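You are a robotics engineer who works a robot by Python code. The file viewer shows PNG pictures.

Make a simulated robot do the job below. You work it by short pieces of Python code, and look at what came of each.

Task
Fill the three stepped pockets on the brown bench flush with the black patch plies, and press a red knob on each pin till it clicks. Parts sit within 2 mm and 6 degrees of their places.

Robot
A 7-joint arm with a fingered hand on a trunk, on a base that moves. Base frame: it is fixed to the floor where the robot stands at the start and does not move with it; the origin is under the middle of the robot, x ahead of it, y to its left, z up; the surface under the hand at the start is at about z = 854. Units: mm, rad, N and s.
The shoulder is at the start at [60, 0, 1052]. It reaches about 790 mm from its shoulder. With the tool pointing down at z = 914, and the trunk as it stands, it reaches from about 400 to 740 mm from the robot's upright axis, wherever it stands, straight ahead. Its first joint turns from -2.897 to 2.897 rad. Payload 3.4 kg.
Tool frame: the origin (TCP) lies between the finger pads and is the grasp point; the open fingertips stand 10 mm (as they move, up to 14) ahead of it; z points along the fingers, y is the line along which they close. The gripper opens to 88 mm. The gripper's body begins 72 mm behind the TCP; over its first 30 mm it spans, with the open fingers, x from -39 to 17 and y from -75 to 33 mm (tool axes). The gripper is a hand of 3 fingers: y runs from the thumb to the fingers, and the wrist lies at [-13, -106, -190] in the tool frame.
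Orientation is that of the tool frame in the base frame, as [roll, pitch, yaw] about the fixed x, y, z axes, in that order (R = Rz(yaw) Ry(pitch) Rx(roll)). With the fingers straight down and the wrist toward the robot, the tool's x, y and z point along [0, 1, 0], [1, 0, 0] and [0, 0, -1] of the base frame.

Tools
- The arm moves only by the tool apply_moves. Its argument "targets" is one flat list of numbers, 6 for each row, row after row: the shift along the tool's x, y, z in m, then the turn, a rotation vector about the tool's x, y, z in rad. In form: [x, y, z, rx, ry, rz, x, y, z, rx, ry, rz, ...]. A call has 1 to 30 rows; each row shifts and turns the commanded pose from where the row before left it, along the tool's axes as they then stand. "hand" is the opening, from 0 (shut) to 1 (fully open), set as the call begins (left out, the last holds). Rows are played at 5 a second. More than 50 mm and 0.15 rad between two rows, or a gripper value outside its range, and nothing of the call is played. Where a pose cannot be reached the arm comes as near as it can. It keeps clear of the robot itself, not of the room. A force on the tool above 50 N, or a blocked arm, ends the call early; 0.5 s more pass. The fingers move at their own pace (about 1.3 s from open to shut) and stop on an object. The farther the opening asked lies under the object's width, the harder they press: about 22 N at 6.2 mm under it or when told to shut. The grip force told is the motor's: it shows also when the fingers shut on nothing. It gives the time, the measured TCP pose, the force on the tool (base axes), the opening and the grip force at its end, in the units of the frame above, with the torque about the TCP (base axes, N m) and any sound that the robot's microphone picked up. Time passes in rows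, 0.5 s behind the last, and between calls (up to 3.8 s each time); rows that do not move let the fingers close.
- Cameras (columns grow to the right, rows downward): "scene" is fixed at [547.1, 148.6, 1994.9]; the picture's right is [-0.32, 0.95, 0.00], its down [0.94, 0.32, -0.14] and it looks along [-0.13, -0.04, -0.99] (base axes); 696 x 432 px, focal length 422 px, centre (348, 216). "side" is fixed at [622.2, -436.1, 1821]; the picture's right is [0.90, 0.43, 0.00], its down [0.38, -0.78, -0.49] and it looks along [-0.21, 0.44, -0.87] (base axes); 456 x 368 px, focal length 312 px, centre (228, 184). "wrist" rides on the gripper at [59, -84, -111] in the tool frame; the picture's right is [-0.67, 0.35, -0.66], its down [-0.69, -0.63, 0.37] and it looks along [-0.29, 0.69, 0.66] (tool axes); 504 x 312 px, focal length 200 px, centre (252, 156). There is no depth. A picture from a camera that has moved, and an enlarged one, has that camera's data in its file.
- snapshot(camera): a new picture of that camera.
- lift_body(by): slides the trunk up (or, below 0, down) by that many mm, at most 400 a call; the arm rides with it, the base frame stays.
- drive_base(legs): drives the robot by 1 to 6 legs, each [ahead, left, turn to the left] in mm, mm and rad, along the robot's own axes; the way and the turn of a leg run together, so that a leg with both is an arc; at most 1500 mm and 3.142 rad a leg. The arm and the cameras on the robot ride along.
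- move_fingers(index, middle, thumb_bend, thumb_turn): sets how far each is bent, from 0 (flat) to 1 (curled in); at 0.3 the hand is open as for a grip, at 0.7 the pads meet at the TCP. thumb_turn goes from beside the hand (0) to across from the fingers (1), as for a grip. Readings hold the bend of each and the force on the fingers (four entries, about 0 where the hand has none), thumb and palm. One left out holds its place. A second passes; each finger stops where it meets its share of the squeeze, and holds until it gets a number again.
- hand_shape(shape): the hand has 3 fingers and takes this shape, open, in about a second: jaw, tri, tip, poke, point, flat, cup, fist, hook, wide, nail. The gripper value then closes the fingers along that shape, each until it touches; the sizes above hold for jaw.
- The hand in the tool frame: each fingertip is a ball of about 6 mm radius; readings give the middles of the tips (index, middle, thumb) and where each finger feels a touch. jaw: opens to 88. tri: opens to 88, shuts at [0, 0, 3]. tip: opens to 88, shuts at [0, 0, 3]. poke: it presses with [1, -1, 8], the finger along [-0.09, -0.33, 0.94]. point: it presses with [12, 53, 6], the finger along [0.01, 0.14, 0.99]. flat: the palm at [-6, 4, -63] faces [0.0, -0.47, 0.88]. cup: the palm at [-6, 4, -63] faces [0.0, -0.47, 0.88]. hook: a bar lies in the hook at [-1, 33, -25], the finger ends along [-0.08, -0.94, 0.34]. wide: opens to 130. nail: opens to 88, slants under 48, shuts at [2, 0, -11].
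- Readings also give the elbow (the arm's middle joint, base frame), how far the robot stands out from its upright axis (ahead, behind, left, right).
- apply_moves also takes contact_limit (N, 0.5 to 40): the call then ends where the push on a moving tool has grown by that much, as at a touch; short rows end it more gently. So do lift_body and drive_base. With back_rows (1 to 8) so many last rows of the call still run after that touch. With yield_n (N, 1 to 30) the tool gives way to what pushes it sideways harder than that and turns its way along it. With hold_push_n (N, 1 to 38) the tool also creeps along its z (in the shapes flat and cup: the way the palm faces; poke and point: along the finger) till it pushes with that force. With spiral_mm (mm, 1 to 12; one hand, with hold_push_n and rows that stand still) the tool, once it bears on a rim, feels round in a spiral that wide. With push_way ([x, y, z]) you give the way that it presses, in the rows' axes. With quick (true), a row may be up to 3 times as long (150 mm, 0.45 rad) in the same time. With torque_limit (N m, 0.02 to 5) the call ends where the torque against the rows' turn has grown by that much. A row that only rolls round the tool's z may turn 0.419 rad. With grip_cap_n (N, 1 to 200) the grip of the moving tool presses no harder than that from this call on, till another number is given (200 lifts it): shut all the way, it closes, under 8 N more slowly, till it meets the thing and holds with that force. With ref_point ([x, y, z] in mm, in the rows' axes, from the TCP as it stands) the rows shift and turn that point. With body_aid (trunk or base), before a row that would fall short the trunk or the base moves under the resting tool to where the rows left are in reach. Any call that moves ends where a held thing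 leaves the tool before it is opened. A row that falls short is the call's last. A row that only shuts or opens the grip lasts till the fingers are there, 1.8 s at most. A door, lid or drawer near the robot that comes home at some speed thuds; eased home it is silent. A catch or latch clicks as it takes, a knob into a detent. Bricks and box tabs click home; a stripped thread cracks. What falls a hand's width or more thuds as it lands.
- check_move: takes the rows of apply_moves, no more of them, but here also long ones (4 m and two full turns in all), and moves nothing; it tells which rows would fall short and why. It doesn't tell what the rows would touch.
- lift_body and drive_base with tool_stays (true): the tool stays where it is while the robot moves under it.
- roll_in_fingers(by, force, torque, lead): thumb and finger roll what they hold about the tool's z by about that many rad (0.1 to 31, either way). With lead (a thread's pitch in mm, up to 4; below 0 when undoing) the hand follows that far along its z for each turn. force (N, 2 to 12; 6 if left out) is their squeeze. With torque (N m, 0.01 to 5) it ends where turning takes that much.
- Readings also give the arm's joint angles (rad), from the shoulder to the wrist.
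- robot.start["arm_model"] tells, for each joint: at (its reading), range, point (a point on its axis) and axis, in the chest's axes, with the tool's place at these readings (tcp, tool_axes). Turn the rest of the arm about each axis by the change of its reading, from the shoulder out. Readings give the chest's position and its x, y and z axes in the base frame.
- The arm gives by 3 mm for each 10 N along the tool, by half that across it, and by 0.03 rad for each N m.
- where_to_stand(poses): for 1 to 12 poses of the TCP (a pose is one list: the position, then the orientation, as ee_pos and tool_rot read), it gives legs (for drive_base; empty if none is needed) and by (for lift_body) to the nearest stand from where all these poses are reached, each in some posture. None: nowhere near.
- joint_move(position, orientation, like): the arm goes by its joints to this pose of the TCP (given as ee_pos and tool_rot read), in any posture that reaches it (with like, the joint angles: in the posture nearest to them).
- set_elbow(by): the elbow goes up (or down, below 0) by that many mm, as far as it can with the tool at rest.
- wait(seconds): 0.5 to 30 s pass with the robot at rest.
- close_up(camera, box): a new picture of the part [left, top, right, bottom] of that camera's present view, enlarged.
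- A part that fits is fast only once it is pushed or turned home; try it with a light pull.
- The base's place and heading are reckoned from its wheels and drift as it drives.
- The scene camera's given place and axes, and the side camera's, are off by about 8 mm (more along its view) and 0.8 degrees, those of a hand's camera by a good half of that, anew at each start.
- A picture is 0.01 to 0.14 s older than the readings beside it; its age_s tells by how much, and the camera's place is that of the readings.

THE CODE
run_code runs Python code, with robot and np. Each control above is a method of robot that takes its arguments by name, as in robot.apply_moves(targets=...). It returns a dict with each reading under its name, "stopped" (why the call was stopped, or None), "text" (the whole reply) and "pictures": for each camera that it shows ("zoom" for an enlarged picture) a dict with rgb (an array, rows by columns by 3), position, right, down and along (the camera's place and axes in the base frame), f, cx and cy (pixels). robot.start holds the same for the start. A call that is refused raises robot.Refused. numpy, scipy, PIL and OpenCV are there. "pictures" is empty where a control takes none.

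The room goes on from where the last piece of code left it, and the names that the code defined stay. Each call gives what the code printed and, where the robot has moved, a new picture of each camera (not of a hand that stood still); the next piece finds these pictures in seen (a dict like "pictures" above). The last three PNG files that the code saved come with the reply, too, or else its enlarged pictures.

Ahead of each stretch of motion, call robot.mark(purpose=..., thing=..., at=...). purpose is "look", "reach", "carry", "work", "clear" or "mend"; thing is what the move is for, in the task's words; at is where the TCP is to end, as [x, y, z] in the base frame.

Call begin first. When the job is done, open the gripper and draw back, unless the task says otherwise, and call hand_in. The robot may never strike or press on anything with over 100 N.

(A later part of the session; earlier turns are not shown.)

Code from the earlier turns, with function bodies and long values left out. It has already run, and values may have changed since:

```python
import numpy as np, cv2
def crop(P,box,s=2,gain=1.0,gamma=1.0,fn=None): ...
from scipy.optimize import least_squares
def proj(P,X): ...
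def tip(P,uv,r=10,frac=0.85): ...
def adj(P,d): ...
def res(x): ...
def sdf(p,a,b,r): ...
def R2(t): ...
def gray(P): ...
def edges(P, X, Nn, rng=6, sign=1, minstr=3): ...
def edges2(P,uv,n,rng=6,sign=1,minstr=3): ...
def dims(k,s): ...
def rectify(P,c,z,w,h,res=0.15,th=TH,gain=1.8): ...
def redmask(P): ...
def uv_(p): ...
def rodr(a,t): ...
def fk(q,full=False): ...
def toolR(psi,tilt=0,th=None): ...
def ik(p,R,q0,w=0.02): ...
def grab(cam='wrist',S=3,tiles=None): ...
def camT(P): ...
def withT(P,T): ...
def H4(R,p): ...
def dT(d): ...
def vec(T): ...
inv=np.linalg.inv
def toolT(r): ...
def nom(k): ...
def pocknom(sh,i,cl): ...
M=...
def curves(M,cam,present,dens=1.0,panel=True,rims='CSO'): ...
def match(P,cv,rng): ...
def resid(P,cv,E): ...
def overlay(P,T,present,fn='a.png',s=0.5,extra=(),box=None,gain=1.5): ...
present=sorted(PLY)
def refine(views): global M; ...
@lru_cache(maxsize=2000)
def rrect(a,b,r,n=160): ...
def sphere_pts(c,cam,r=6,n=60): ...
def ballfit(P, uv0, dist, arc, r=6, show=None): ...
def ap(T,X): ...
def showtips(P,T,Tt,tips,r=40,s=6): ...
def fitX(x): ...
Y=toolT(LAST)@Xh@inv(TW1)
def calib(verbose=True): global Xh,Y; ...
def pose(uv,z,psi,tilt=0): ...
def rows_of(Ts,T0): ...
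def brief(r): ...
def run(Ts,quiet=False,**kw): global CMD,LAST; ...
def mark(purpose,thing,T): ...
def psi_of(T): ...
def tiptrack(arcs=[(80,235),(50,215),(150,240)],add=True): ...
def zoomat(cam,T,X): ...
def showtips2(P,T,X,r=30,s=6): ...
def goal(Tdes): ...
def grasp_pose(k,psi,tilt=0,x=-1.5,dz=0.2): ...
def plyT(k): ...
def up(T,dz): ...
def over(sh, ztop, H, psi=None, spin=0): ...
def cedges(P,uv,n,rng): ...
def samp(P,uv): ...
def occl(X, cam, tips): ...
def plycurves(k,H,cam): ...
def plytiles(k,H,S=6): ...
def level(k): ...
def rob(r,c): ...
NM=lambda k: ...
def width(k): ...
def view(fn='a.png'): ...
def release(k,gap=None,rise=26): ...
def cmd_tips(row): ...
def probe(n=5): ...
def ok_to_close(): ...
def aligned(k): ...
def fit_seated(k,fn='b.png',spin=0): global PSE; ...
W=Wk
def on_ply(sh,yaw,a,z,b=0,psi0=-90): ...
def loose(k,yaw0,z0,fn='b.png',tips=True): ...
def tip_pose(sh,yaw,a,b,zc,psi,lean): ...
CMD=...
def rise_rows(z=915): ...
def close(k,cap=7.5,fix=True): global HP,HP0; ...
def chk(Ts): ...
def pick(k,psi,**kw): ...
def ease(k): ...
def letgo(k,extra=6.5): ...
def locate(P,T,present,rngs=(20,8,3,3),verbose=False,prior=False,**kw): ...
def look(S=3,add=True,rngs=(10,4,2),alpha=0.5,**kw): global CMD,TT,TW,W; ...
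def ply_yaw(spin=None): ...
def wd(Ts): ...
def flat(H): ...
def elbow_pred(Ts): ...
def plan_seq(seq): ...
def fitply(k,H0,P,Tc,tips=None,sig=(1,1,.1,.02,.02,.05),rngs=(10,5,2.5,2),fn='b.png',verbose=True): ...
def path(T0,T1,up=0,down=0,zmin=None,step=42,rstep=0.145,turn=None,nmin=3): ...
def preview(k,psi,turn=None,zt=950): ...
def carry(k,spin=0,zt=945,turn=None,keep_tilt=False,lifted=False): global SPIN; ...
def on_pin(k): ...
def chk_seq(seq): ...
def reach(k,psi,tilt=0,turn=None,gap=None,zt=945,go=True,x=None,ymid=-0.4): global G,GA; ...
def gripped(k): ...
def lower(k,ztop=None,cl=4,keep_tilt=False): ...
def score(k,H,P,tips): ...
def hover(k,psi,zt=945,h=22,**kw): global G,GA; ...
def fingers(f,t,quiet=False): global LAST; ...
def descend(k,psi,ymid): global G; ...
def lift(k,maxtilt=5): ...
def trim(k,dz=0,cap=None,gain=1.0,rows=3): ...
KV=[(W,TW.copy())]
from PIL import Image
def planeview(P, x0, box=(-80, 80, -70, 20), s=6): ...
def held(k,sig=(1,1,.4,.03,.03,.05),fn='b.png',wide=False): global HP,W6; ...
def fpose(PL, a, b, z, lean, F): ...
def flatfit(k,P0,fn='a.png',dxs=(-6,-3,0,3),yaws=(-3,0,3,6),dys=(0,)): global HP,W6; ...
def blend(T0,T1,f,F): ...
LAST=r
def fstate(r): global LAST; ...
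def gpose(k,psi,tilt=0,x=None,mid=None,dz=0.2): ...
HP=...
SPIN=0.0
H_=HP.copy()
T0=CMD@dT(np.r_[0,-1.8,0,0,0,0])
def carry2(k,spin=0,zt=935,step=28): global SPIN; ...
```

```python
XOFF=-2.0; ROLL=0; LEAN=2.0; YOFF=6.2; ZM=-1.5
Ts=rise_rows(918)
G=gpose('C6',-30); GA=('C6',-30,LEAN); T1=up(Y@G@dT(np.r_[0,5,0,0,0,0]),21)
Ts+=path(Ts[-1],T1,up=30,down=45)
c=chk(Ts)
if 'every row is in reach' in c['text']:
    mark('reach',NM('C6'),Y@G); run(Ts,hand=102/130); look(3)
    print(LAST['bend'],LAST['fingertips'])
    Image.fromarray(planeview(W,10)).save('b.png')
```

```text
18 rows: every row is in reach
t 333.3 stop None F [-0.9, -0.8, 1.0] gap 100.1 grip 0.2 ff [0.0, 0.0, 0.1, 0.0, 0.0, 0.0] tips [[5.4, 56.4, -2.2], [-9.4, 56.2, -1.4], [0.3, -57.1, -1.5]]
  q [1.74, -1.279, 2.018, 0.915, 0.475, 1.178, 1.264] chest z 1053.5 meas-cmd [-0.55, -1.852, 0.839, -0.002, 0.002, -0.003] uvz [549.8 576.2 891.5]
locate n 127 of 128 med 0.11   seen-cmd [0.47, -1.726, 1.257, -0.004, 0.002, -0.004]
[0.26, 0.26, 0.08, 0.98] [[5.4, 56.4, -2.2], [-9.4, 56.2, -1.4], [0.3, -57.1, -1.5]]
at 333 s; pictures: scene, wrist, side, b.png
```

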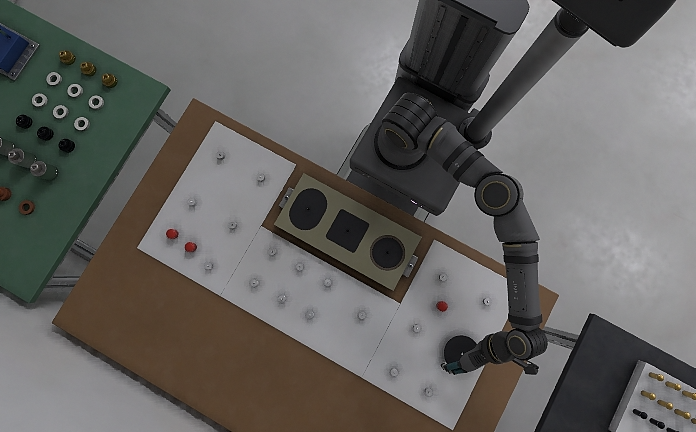

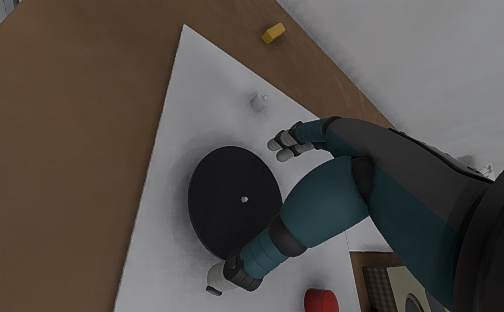

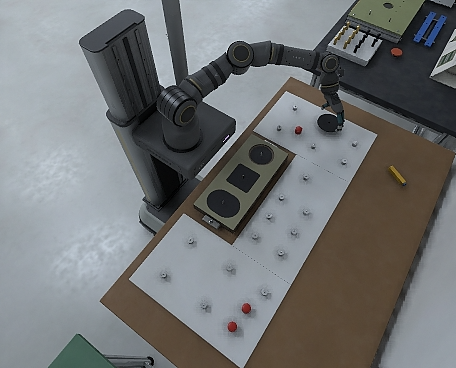

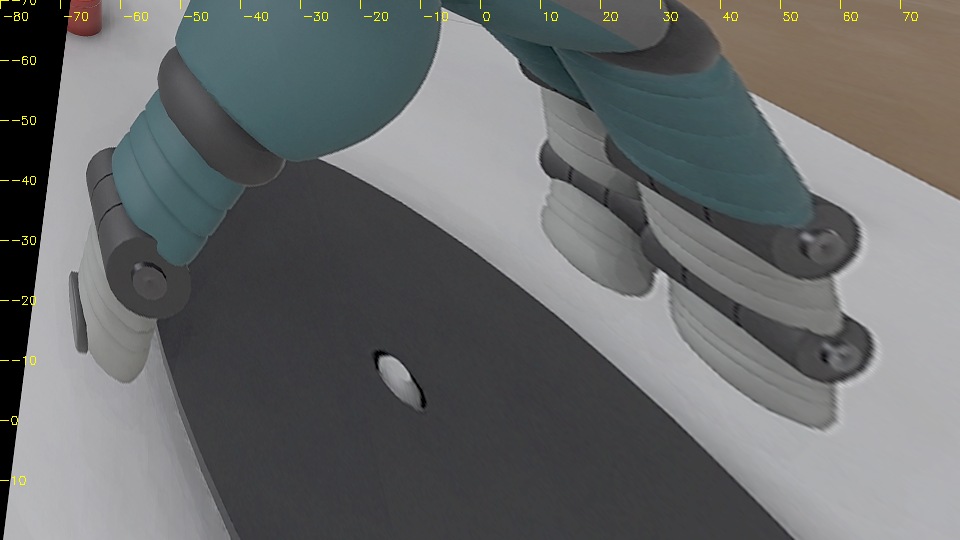

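```python
KV.append((W,TW.copy()))
YOFF=6.4; LEAN=2.6; ZM=-1.9; GA=('C6',-30,LEAN)
descend('C6',-30,1.3)
KV.append((W,TW.copy()))
print(LAST['finger forces'],LAST.get('touch'))
if ok_to_close():
    fstate(robot.move_fingers(thumb_bend=0.58,thumb_turn=1.0))
    look(3,add=False,alpha=0)
    HP=inv(TT)@plyT('C6'); HP0=HP.copy(); held('C6',sig=(1.5,1.5,.5,.02,.02,.05),fn='a.png',wide=True)
    print(ap(inv(HP),LAST['fingertips']).round(1))
    Image.fromarray(planeview(W,10)).save('b.png')
```

```text
t 334.9 stop None F [1.2, -0.4, -0.6] gap 100.2 grip 0.0 ff [0.6, 0.1, 0.0, 0.0, 0.0, 0.0] tips [[4.4, 57.3, -1.8], [-9.4, 56.2, -1.4], [0.3, -57.1, -1.5]]
  q [1.74, -1.312, 2.032, 0.916, 0.492, 1.157, 1.278] chest z 1053.5 meas-cmd [0.066, 0.462, 0.313, -0.003, -0.003, -0.003] uvz [547.6 578.2 870.8]
locate n 78 of 79 med 0.11   seen-cmd [1.039, 0.681, 0.52, -0.003, -0.003, -0.001]
off grasp [ 1.068e+00  7.130e-01  5.190e-01 -3.000e-03 -3.000e-03 -1.000e-03] tips z [869.9 869.6 874.5]
[0.6, 0.1, 0.0, 0.0, 0.0, 0.0] [[5.8, 51.3, -6.0], None, None]
336.1 None ff [1.6, 0.9, 0.1, 0.1, 3.2, 0.0] bend [0.25, 0.25, 0.33, 1.0] tips [[5.1, 58.0, -3.3], [-9.0, 57.9, -0.6], [-4.5, -42.5, 2.8]] F [0.2, 0.7, 1.2] touch [[4.5, 51.8, -7.2], [-9.0, 52.9, -2.6], [-3.5, -38.1, -1.3]] grip 2.8
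locate n 76 of 78 med 0.13   seen-cmd [1.082, -1.262, 1.12, 0.0, -0.005, -0.003]
score 175 in hand [-3.78  7.72 -3.94] moved [0.354, -0.323, -1.128, -0.011, -0.015, 0.0]
ply in table: off pin [135.34 289.54] top z 873.39 yaw 0.01 tilt [-0.85  0.66] touch [[4.5, 51.8, -7.2], [-9.0, 52.9, -2.6], [-3.5, -38.1, -1.3]]
[[ 47.9 -17.2  -3.8]
 [ 40.7 -29.3  -6.5]
 [-44.2  24.5  -3.6]]
at 336 s; pictures: scene, wrist, side, a.png, b.png
```

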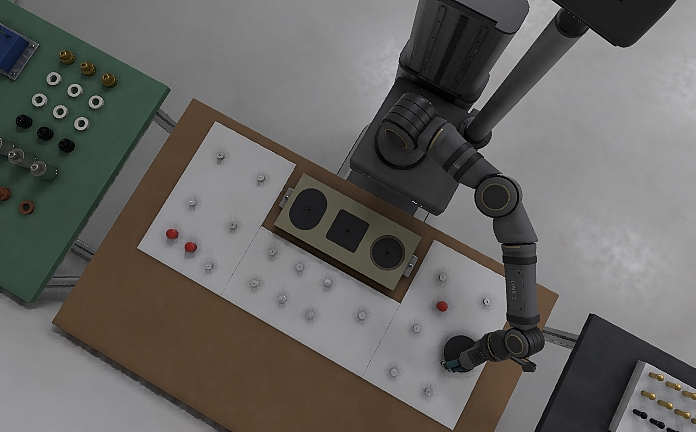

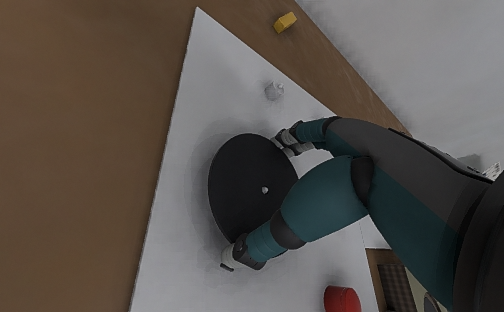

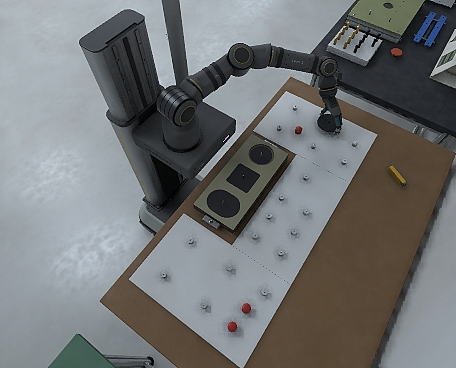

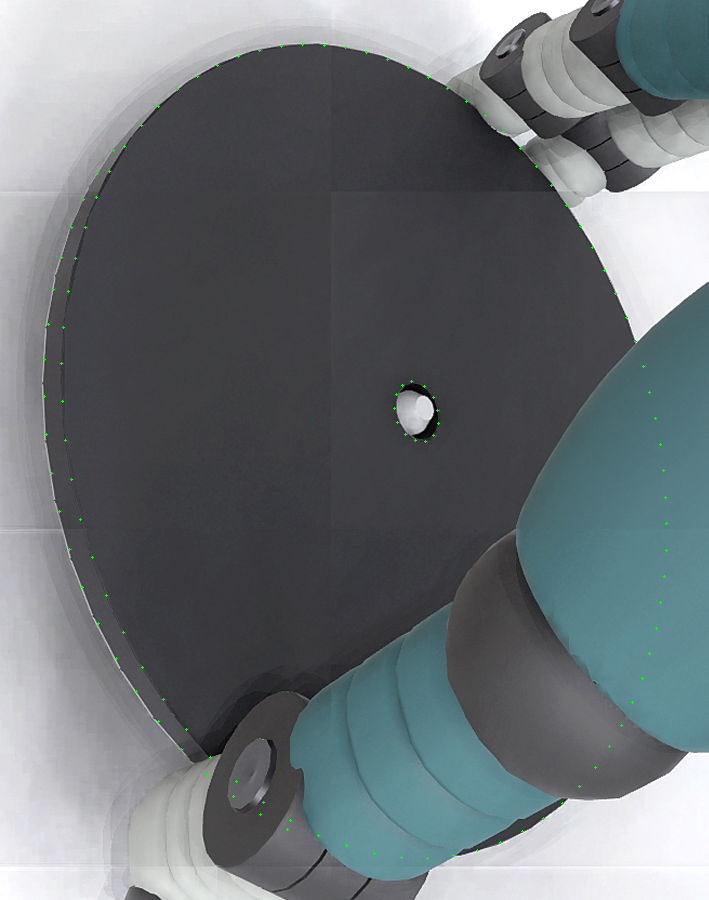

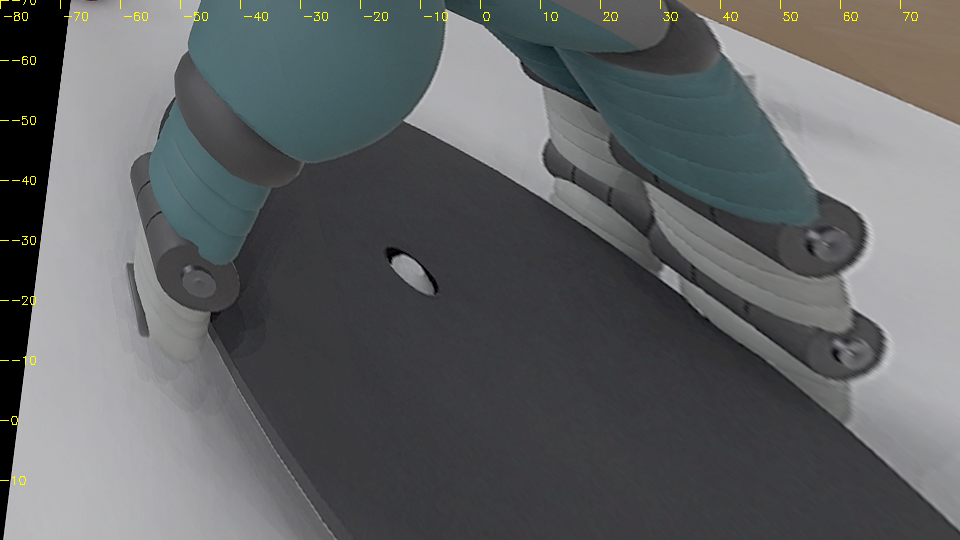

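```python
SPIN=np.radians(-40); present.remove('C6'); H_=HP.copy()
mark('carry',NM('C6'),Y@over('C',911.5,HP,spin=SPIN))
T0=CMD@dT(np.r_[0.5,-0.8,0,0,0,0])
run([T0,up(T0,1.5),up(T0,4.5)]); look(3,add=False,alpha=0.0); held('C6',sig=(1.5,1.5,1,.04,.04,.05),fn='a.png',wide=True); print(LAST['finger forces'],LAST['bend'],LAST['fingertips'])
d=vec(inv(H_)@HP); print(d.round(3))
if min(LAST['finger forces'][:2])>0.8 and LAST['finger forces'][4]>3 and abs(d[2])<1.3 and np.linalg.norm(d[3:5])<0.04:
    run([up(CMD,4),up(CMD,10)]); look(3,add=False,alpha=0.3); held('C6',sig=(1.5,1.5,1,.04,.04,.05),fn='b.png',wide=True); print(LAST['finger forces'],LAST['bend'],LAST['fingertips'])
    print(ap(inv(HP),LAST['fingertips']).round(1))
```

```text
t 337.2 stop None F [0.7, 1.4, 0.5] gap 87.0 grip 3.1 ff [1.8, 1.0, 0.0, 0.1, 3.2, 0.0] tips [[5.1, 58.0, -3.3], [-9.0, 57.9, -0.6], [-5.2, -43.1, 3.8]]
  q [1.738, -1.304, 2.028, 0.915, 0.492, 1.166, 1.274] chest z 1053.5 meas-cmd [1.067, -0.71, 0.223, -0.001, -0.003, -0.002] uvz [547.2 580.7 875.2]
locate n 65 of 65 med 0.07   seen-cmd [0.927, -0.828, 0.459, -0.001, -0.003, -0.002]
score 185 in hand [-4.11  7.85 -3.43] moved [-0.072, -0.334, -0.514, -0.008, -0.003, -0.0]
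ply in table: off pin [135.13 289.66] top z 878.06 yaw -0.03 tilt [-1.15  1.05] touch [[5.6, 53.1, -7.0], [-9.8, 53.3, -2.1], [-4.4, -38.7, -0.6]]
[1.8, 1.0, 0.0, 0.1, 3.2, 0.0] [0.25, 0.25, 0.33, 1.0] [[5.1, 58.0, -3.3], [-9.0, 57.9, -0.6], [-5.2, -43.1, 3.8]]
[-0.072 -0.334 -0.514 -0.008 -0.003 -0.   ]
t 338.1 stop None F [0.1, -0.7, -0.5] gap 87.1 grip 3.1 ff [1.7, 1.2, 0.0, 0.0, 2.9, 0.0] tips [[5.1, 58.0, -3.3], [-9.0, 57.9, -0.6], [-5.8, -42.6, 2.6]]
  q [1.735, -1.286, 2.019, 0.918, 0.489, 1.178, 1.265] chest z 1053.5 meas-cmd [-0.013, -1.218, 0.949, -0.001, -0.002, -0.002] uvz [546.2 580.1 884.5]
locate n 80 of 82 med 0.1   seen-cmd [-0.385, -0.997, 0.424, -0.001, -0.002, -0.003]
score 195 in hand [-4.6   8.12 -3.43] moved [-0.019, -0.559, -0.026, -0.022, 0.011, -0.0]
ply in table: off pin [134.31 288.04] top z 888.08 yaw -0.01 tilt [-0.51  2.26] touch [[5.5, 53.0, -7.2], [-8.4, 54.8, -2.7], [-5.9, -37.6, 0.3]]
[1.7, 1.2, 0.0, 0.0, 2.9, 0.0] [0.24, 0.25, 0.33, 1.0] [[5.1, 58.0, -3.3], [-9.0, 57.9, -0.6], [-5.8, -42.6, 2.6]]
[[ 48.  -16.2  -3.3]
 [ 40.8 -28.2  -6.4]
 [-44.8  24.4  -2.5]]
at 338 s; pictures: scene, wrist, side, a.png, b.png
```

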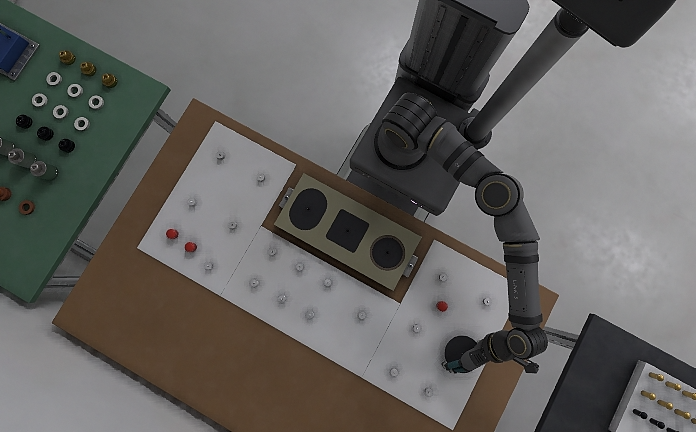

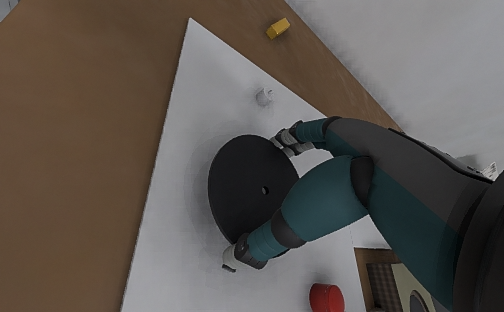

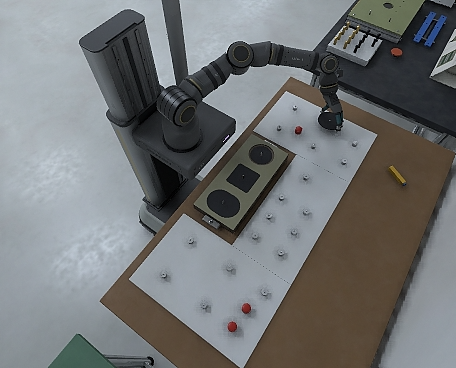

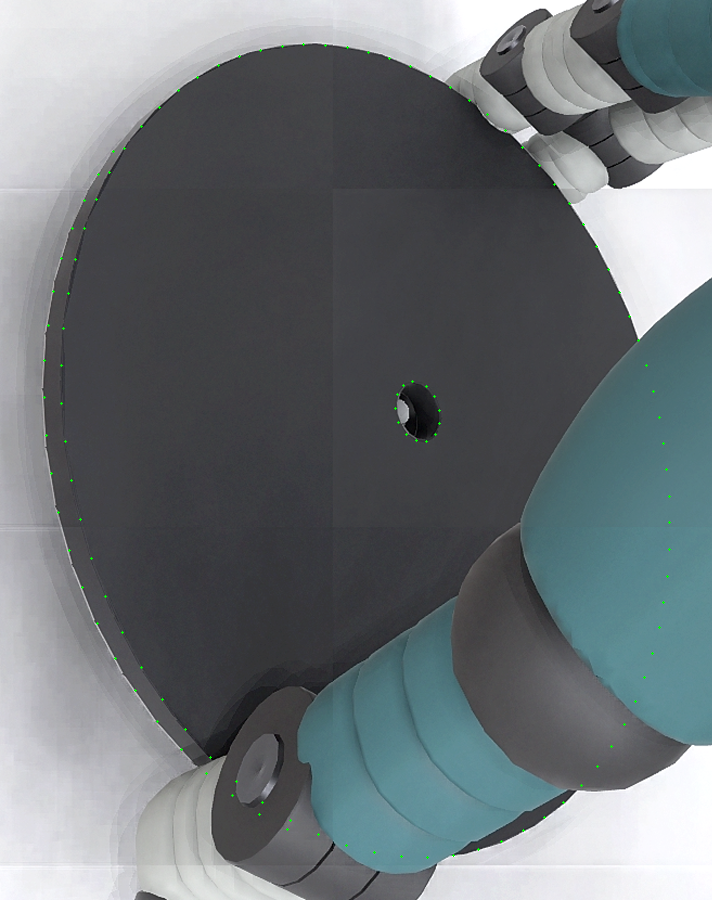

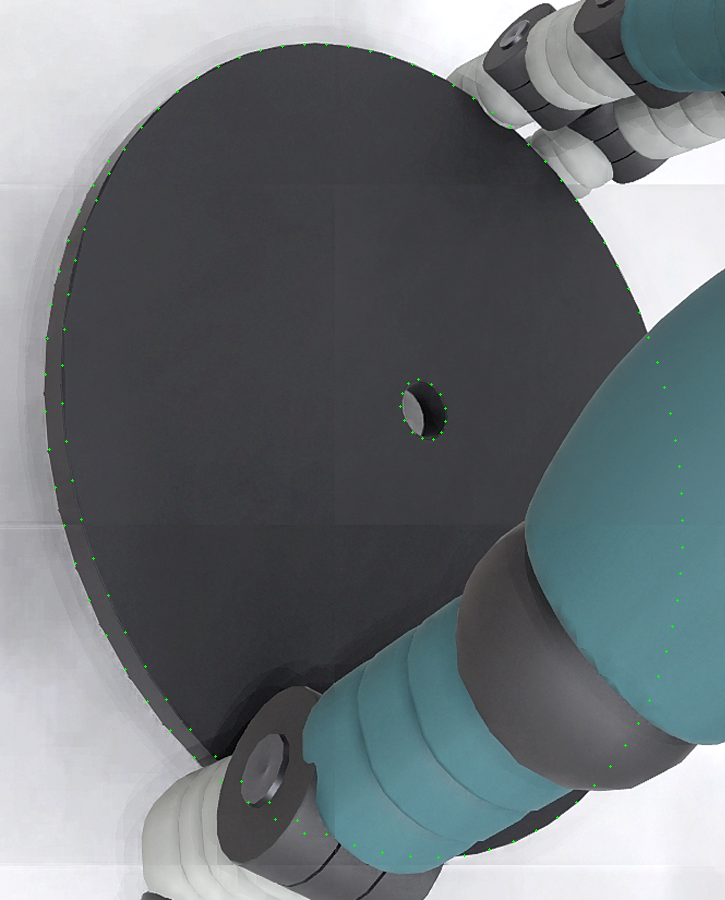

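```python
H_=HP.copy()
fstate(robot.wait(seconds=1.0))
look(3,add=False,alpha=0.0); held('C6',sig=(1.5,1.5,1,.04,.04,.05),fn='a.png',wide=True)
print(vec(inv(H_)@HP).round(3)); print(ap(inv(HP),LAST['fingertips']).round(1))
Image.fromarray(planeview(W,5)).save('b.png')
```

```text
339.1 None ff [1.8, 1.2, 0.0, 0.1, 3.1, 0.1] bend [0.24, 0.25, 0.33, 1.0] tips [[5.1, 58.0, -3.3], [-9.0, 57.9, -0.6], [-5.8, -42.6, 2.6]] F [-0.5, 0.0, -0.2] touch [[5.3, 53.5, -6.9], [-9.6, 54.1, -3.3], [-5.2, -37.2, 0.2]] grip 2.4
locate n 82 of 83 med 0.11   seen-cmd [-0.181, -0.762, 0.089, -0.001, -0.002, -0.002]
score 203 in hand [-4.58  8.1  -3.46] moved [-0.007, 0.023, 0.03, 0.0, 0.0, 0.001]
ply in table: off pin [134.3  288.17] top z 888.32 yaw 0.08 tilt [-0.5   2.29] touch [[5.3, 53.5, -6.9], [-9.6, 54.1, -3.3], [-5.2, -37.2, 0.2]]
[-0.007  0.023  0.03   0.     0.     0.001]
[[ 48.  -16.3  -3.4]
 [ 40.8 -28.3  -6.4]
 [-44.8  24.4  -2.5]]
at 339 s; pictures: scene, wrist, side, a.png, b.png
```

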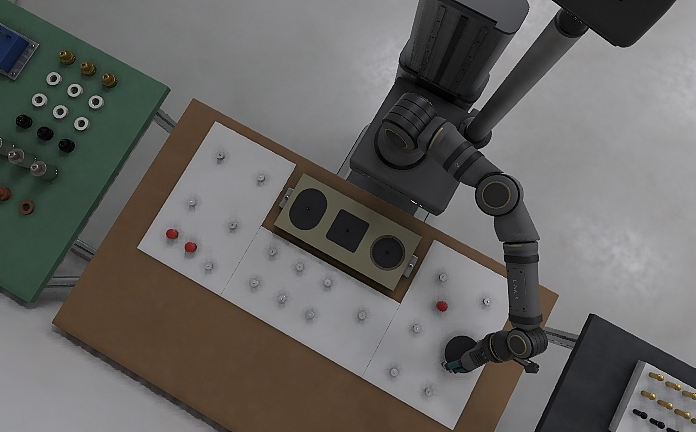

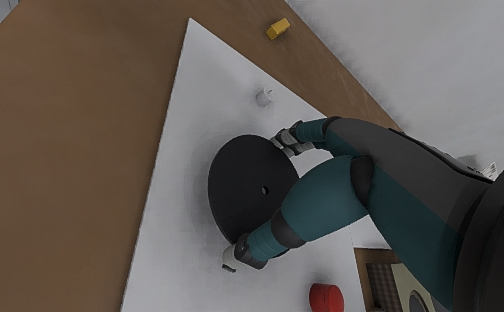

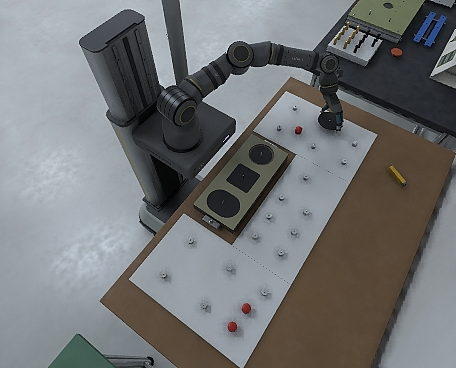

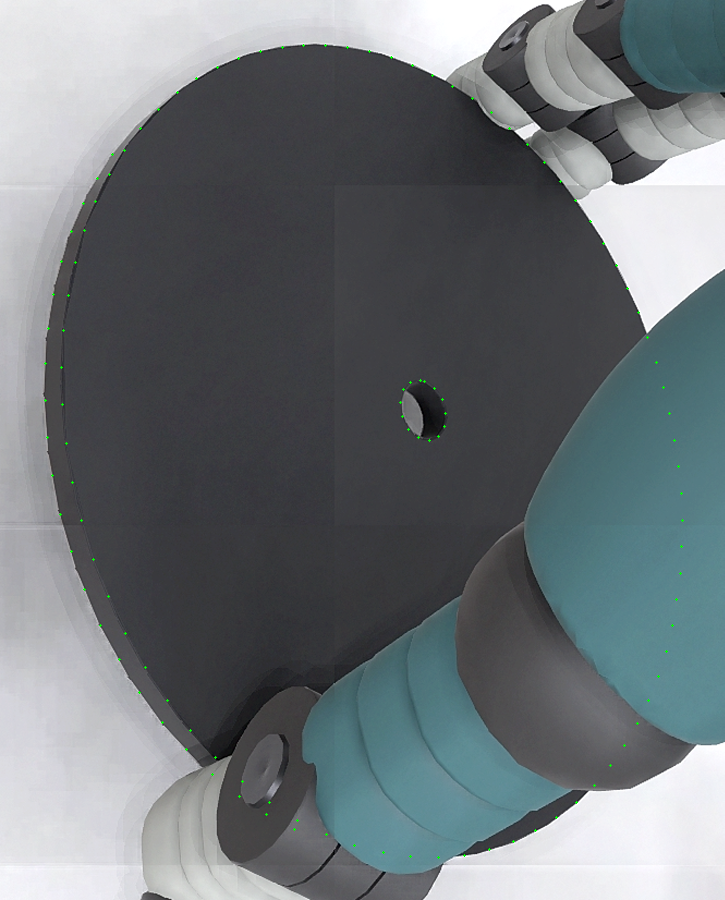

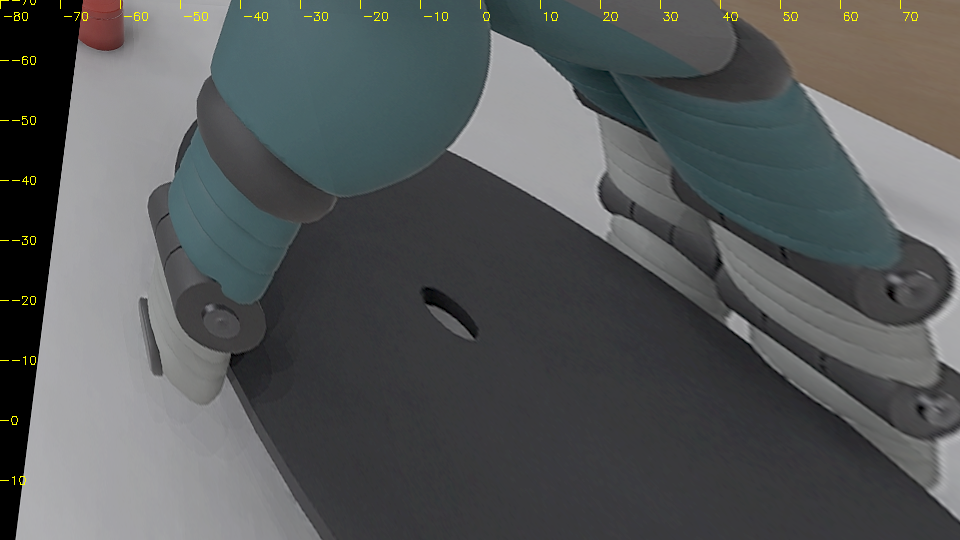

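```python
def carry2(k,spin=0,zt=935,step=28,H=None):
    global SPIN
    SPIN=np.radians(spin); T1=Y@over(k[0],911.5,HP if H is None else H,spin=SPIN); z0=(TT@HP)[2,3]
    Ts=path(CMD,T1,up=zt+4-z0,down=zt-912,step=step)
    c=chk(Ts); P=np.array([(inv(Y)@T@HP)[:3,3] for T in Ts]); print(P.round().tolist())
    if 'every row is in reach' not in c['text']: return False
    mark('carry',NM(k),T1); run(Ts)
    look(3); held(k,sig=(1.5,1.5,1,.04,.04,.05),fn='a.png',wide=True); print(LAST['finger forces'],ap(inv(HP),LAST['fingertips']).round(1).tolist())
    return not LAST['stopped']
if carry2('C6',spin=-40,zt=925,step=22,H=flat(HP)) and aligned('C6') and min(LAST['finger forces'][i] for i in (0,1,4))>0.6:
    lower('C6',cl=3); print(on_pin('C6'),LAST['finger forces'])
```

```text
18 rows: every row is in reach
[[552.0, 571.0, 895.0], [549.0, 565.0, 907.0], [541.0, 548.0, 916.0], [532.0, 529.0, 920.0], [523.0, 510.0, 922.0], [514.0, 490.0, 924.0], [505.0, 471.0, 924.0], [496.0, 452.0, 925.0], [487.0, 433.0, 925.0], [478.0, 414.0, 925.0], [469.0, 395.0, 925.0], [460.0, 376.0, 924.0], [451.0, 357.0, 924.0], [442.0, 337.0, 923.0], [433.0, 318.0, 922.0], [424.0, 300.0, 920.0], [418.0, 287.0, 916.0], [417.0, 284.0, 912.0]]
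t 343.7 stop None F [0.3, 0.2, -0.8] gap 86.7 grip 3.1 ff [1.7, 1.2, 0.0, 0.0, 2.9, 0.0] tips [[5.1, 58.0, -3.3], [-9.0, 57.9, -0.6], [-5.8, -42.6, 2.6]]
  q [1.173, -0.553, 1.768, 2.241, -0.045, 0.929, 1.819] chest z 1052.4 meas-cmd [-0.403, 0.319, 0.672, 0.004, 0.002, -0.001] uvz [418.  292.4 907.7]
locate n 273 of 275 med 0.08   seen-cmd [-0.655, -0.157, 0.149, 0.006, 0.002, -0.002]
score 226 in hand [-4.54  8.05 -3.51] moved [-0.015, 0.06, 0.061, -0.019, 0.005, 0.002]
ply in table: off pin [-0.63 -0.04] top z 911.37 yaw -39.77 tilt [2.18 2.32] touch [[5.2, 52.9, -5.3], [-8.6, 53.8, -1.9], [-6.0, -38.5, 0.0]]
[1.7, 1.2, 0.0, 0.0, 2.9, 0.0] [[48.0, -16.4, -3.5], [40.8, -28.3, -6.8], [-44.7, 24.5, -2.4]]
t 344.9 stop None F [1.2, -0.7, -0.4] gap 86.7 grip 2.9 ff [2.1, 1.4, 0.1, 0.1, 2.9, 0.0] tips [[5.1, 58.0, -3.3], [-9.0, 57.9, -0.6], [-5.8, -42.6, 2.6]]
  q [1.232, -0.599, 1.84, 2.239, -0.01, 0.899, 1.822] chest z 1052.4 meas-cmd [-0.045, -0.954, -0.697, -0.006, -0.003, 0.003] uvz [417.9 293.6 894.1]
locate n 271 of 273 med 0.08   seen-cmd [-0.458, -0.271, 0.078, -0.004, -0.003, 0.003]
score 142 in hand [-4.48  8.5  -3.41] moved [0.418, -0.164, -0.129, 0.016, -0.004, -0.003]
ply in table: off pin [-0.34 -0.29] top z 896.41 yaw -40.33 tilt [1.52 2.41] touch [[4.8, 51.9, -7.1], [-7.9, 53.9, -2.6], [-6.2, -37.9, -0.6]]
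tips z above ply level [9.8 7.3 8. ]
True [2.1, 1.4, 0.1, 0.1, 2.9, 0.0]
at 345 s; pictures: scene, wrist, side, a.png, b.png
```

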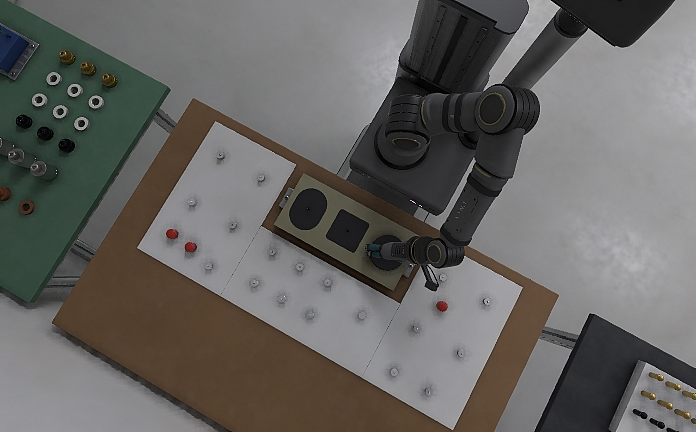

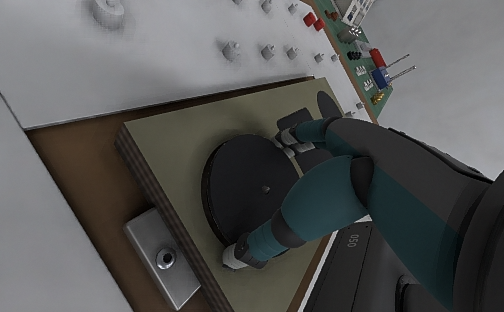

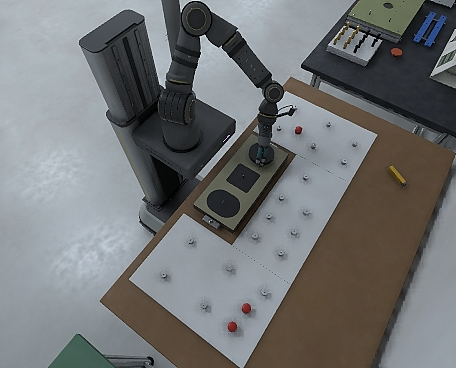

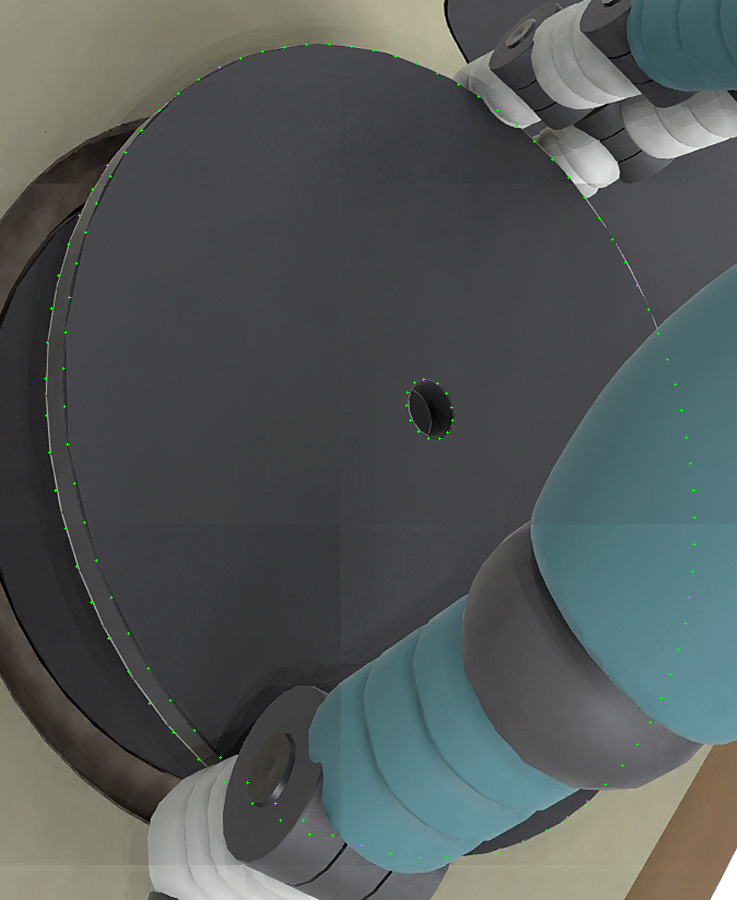

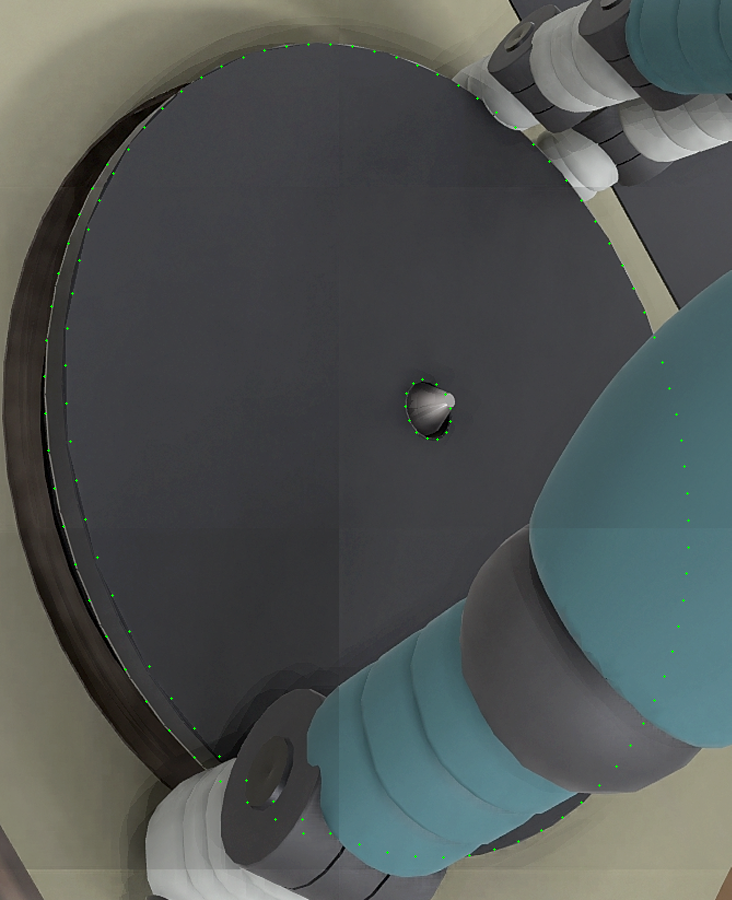

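```python
letgo('C6',26); loose('C6',0,level('C6'),fn='b.png'); KV.append((W,TW.copy()))
```

```text
t 346.4 stop None F [0.6, -0.2, 0.4] gap 118.1 grip 0.1 ff [0.0, 0.0, 0.1, 0.0, 0.0, 0.1] tips [[5.1, 65.2, -7.8], [-8.6, 64.9, -6.5], [-1.3, -65.6, -7.0]]
  q [1.232, -0.599, 1.84, 2.241, -0.01, 0.899, 1.822] chest z 1052.4 meas-cmd [-0.242, -0.993, -0.694, -0.006, -0.003, 0.003] uvz [417.7 293.6 894.1]
locate n 324 of 326 med 0.1   seen-cmd [-0.657, -0.447, 0.111, -0.004, -0.003, 0.003]
ply n [126, 0, 14] inl 122 shift [0.414, 0.523, 0.275, -0.015, 0.002, -0.0] edge 0.65 t 4.0
loose ply [0.41 0.52 0.27] yaw -0.0 tilt [0.09 0.85]
at 346 s; pictures: scene, wrist, side, c.png, b.png
```

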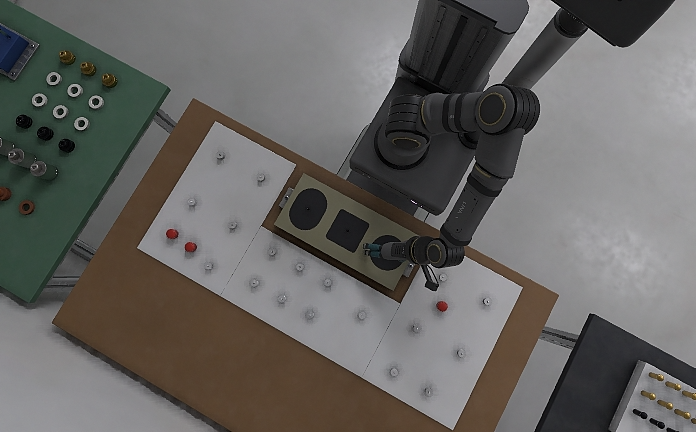

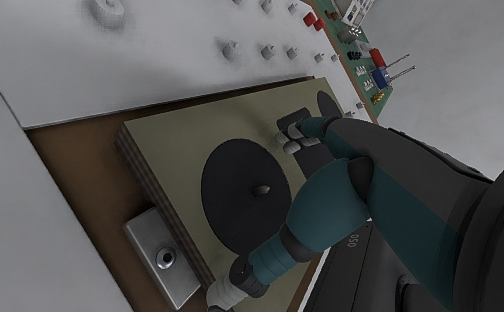

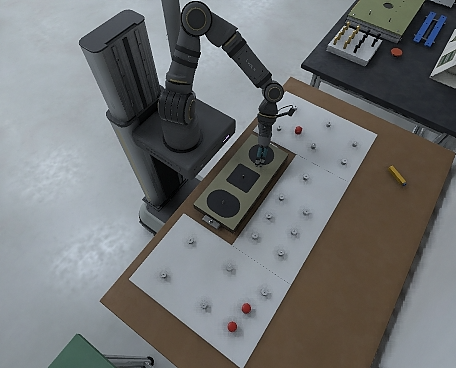

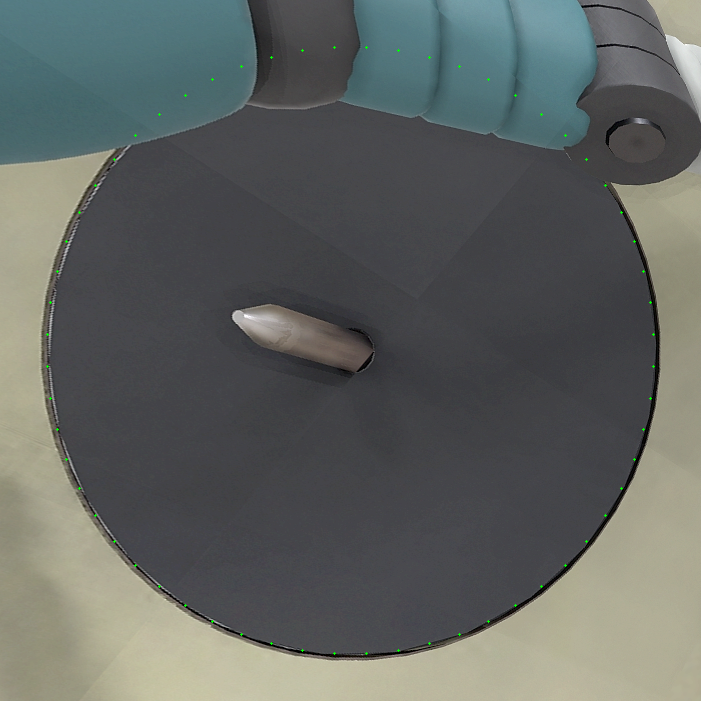

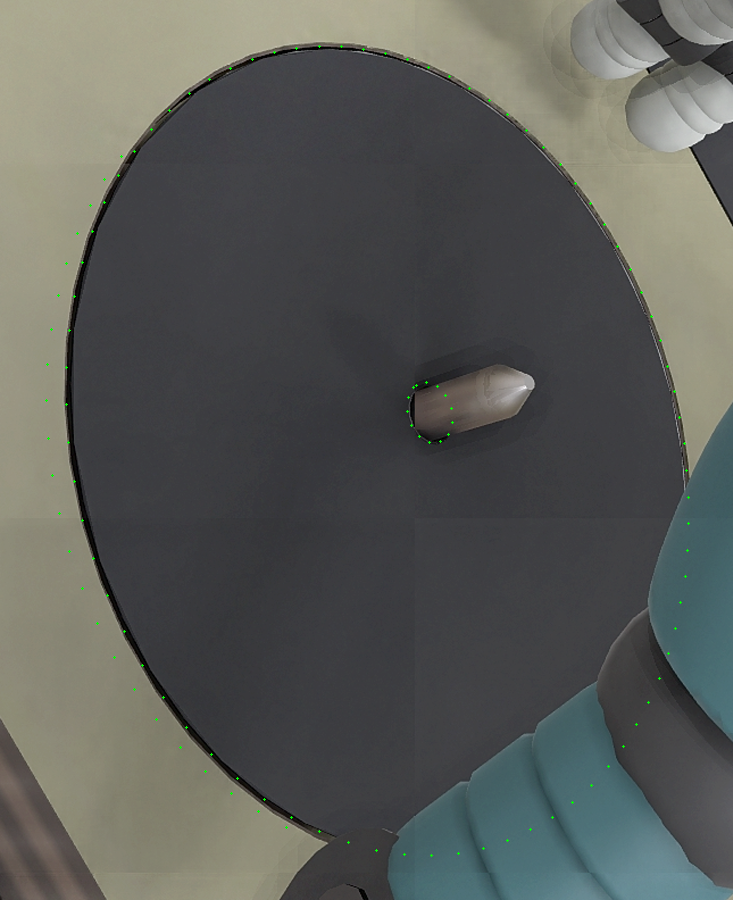

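```python
print({k:M['c'][k].round(1) for k in ('K1','K2','K3')})
def knobcurves(c,z0=857.4,z1=877.4,r=13):
    a=np.linspace(0,2*np.pi,40,endpoint=False); C=np.c_[c[0]+r*np.cos(a),c[1]+r*np.sin(a)]
    return np.vstack([np.c_[C,np.full(40,z0)],np.c_[C,np.full(40,z1)]])
ims=[]
for i,k in ((0,'K3'),(1,'K3'),(5,'K3'),(2,'K2'),(3,'K2'),(3,'K1')):
    Q=withT(*KV[i]); p=proj(Q,knobcurves(M['c'][k])); cc=p.mean(0); box=[int(cc[0]-100),int(cc[1]-100),int(cc[0]+100),int(cc[1]+100)]
    big=cv2.copyMakeBorder(Q['rgb'],200,200,200,200,cv2.BORDER_CONSTANT)
    im=cv2.resize(big[box[1]+200:box[3]+200,box[0]+200:box[2]+200],None,fx=2,fy=2,interpolation=cv2.INTER_CUBIC)
    im=(255*np.clip(im/255*1.5,0,1)**0.8).astype(np.uint8)
    for u,v in (p-box[:2]+.5)*2-.5: cv2.circle(im,(int(round(u)),int(round(v))),1,(0,255,0),-1)
    ims.append(im)
Image.fromarray(np.vstack([np.hstack(ims[:3]),np.hstack(ims[3:])])).save('a.png')
```

```text
{'K1': array([ 652. , -247.9]), 'K2': array([ 658. , -185.3]), 'K3': array([469.4, 475.8])}
at 346 s; pictures: a.png
```

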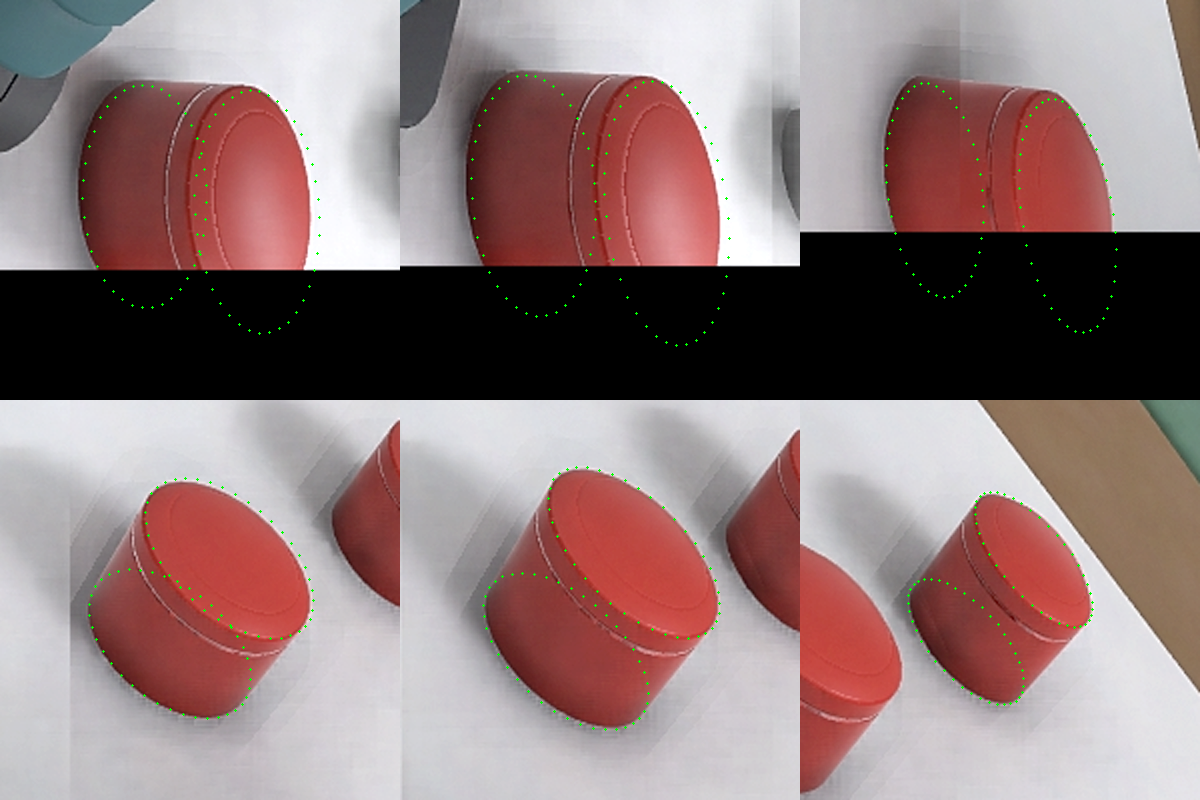

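```python
from scipy.ndimage import map_coordinates
KR,KH=13.0,19.0
def redness(P):
    if 'red' not in P:
        c=cv2.GaussianBlur(P['rgb'].astype(np.float32),(0,0),0.8)
        P['red']=(c[...,0]-(c[...,1]+c[...,2])/2)/(c.sum(2)/3+10); P['cb2']=c
    return P['red']
def knobsil(H,cam,r,h):
    # silhouette points of a cylinder (frame at bottom centre, z up) seen from cam; returns local points
    c=ap(inv(H),cam)[0]; a0=np.arctan2(c[1],c[0]); d=np.hypot(c[0],c[1]); b=np.arccos(min(1,r/d))
    P=lambda a,z,rr: np.c_[rr*np.cos(a),rr*np.sin(a),np.zeros_like(a)+z]
    a=np.linspace(a0-b,a0+b,32); bot=P(a,0.15,r-0.1)
    z=np.linspace(1.5,h-1.5,14); s1=P(np.full(14,a0+b),z,r); s2=P(np.full(14,a0-b),z[::-1],r)
    a=np.linspace(a0+b,a0+2*np.pi-b,32); top=P(a,h,r-0.25)
    return [bot,s1,top,s2]
def fitknob(views,H0,sig=(2,2,1,.06,.06),rngs=(6,3,1.6),free=False,fn=None,tips=None):
    # views: list of (picture, camera pose); H0 in the frame of the camera poses
    H=H0.copy(); r,h=KR,KH; sig=np.array(sig,float)
    for rng in rngs:
        E=[]
        for P,Tc in views:
            R_=redness(P); Q=withT(P,Tc); S=P['S']; cen=proj(Q,ap(H,[0,0,h/2]))[0]
            for j,X in enumerate(knobsil(H,Tc[:3,3],r,h)):
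                Xw=ap(H,X); uv=proj(Q,Xw); t=np.gradient(uv,axis=0); t/=np.linalg.norm(t,axis=1)[:,None]; n=np.c_[t[:,1],-t[:,0]]; n*=np.sign(((uv-cen)*n).sum(1))[:,None]
                s=np.arange(-rng*S,rng*S+.01,.5); pts=uv[:,None]+s[None,:,None]*n[:,None]
                v=map_coordinates(R_,[pts[...,1],pts[...,0]],order=1,cval=0)
                g=v[:,:-2]-v[:,2:]; i=g.argmax(1); ok=(g.max(1)>0.07)&(i>0)&(i<g.shape[1]-1); i=np.clip(i,1,g.shape[1]-2); k_=np.arange(len(i))
                den=g[k_,i-1]-2*g[k_,i]+g[k_,i+1]; off=np.where(den<-1e-6,0.5*(g[k_,i-1]-g[k_,i+1])/np.minimum(den,-1e-6),0)
                e=uv+(s[i+1]+0.5*off)[:,None]*n
                ins=map_coordinates(R_,(e-0.8*S*n).T[::-1],order=1); out=map_coordinates(R_,(e+0.8*S*n).T[::-1],order=1)
                ok&=(ins>0.45)&(out<0.35)&(out>-0.2)&(e>6).all(1)&(e[:,0]<R_.shape[1]-6)&(e[:,1]<R_.shape[0]-6)
                if tips is not None: ok&=~occl(Xw,Tc[:3,3],tips)
                E.append((Q,X[ok],e[ok],n[ok],S,j))
        c=max(.25,rng/8)
        def rs(d):
            Hn=H@dT(np.r_[d[:5],0]); sc=np.array([(r+d[6])/r,(r+d[6])/r,(h+d[7])/h])
            return np.concatenate([rob(((proj(Q,ap(Hn,X*sc))-e)*n).sum(1)/S+d[5],c)*2 for Q,X,e,n,S,j in E if len(X)]+[vec(inv(H0)@Hn)[:5]/sig,[d[5]/0.15],d[6:8]/(1 if free else 1e-3)])
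        so=least_squares(rs,np.zeros(8),x_scale=[1,1,1,.05,.05,1,1,1]); H=H@dT(np.r_[so.x[:5],0]); r+=so.x[6]; h+=so.x[7]
    J=so.jac; sd=np.sqrt(np.diag(np.linalg.inv(J.T@J)))[:5]
    print('knob n',[len(e[1]) for e in E],'inl',(np.abs(so.fun[:-8])<.4).sum(),'edge',so.x[5].round(2),'r,h',round(r,2),round(h,2),'sd',sd.round(3))
    if fn:
        P,Tc=views[-1]; Q=withT(P,Tc); allp=proj(Q,ap(H,np.vstack(knobsil(H,Tc[:3,3],r,h)))); m=18*P['S']
        lo=np.maximum(allp.min(0)-m,0).astype(int); hi=np.minimum(allp.max(0)+m,P['rgb'].shape[1::-1]).astype(int)
        s=min(4,700/(hi-lo).max()); im=crop(P,[*lo,*hi],s,1.6,0.8).copy()
        for u,v in (allp-lo+.5)*s-.5: cv2.circle(im,(int(round(u)),int(round(v))),1,(0,255,0),-1)
        Image.fromarray(im).save(fn)
    return H
for k,idx in (('K3',(0,1,4,5)),('K2',(2,3)),('K1',(2,3))):
    H=fitknob([KV[i] for i in idx],H4(np.eye(3),np.r_[M['c'][k],857.4]),sig=(2,2,.3,.001,.001),free=True,fn='a.png' if k=='K2' else None); print(k,H[:3,3].round(2))
```

```text
knob n [19, 0, 21, 4, 21, 0, 20, 2, 21, 0, 17, 13, 21, 0, 17, 13] inl 133 edge 0.01 r,h 12.76 19.79 sd [0.128 0.117 0.14  0.001 0.001]
K3 [470.34 475.44 856.93]
knob n [29, 14, 32, 6, 32, 14, 32, 12] inl 107 edge -0.04 r,h 12.66 20.11 sd [0.112 0.37  0.286 0.001 0.001]
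K2 [ 657.85 -184.72  857.63]
knob n [32, 14, 32, 13, 32, 14, 32, 14] inl 162 edge -0.02 r,h 12.64 19.94 sd [0.101 0.51  0.279 0.001 0.001]
K1 [ 652.01 -247.42  857.56]
at 346 s; pictures: a.png
```

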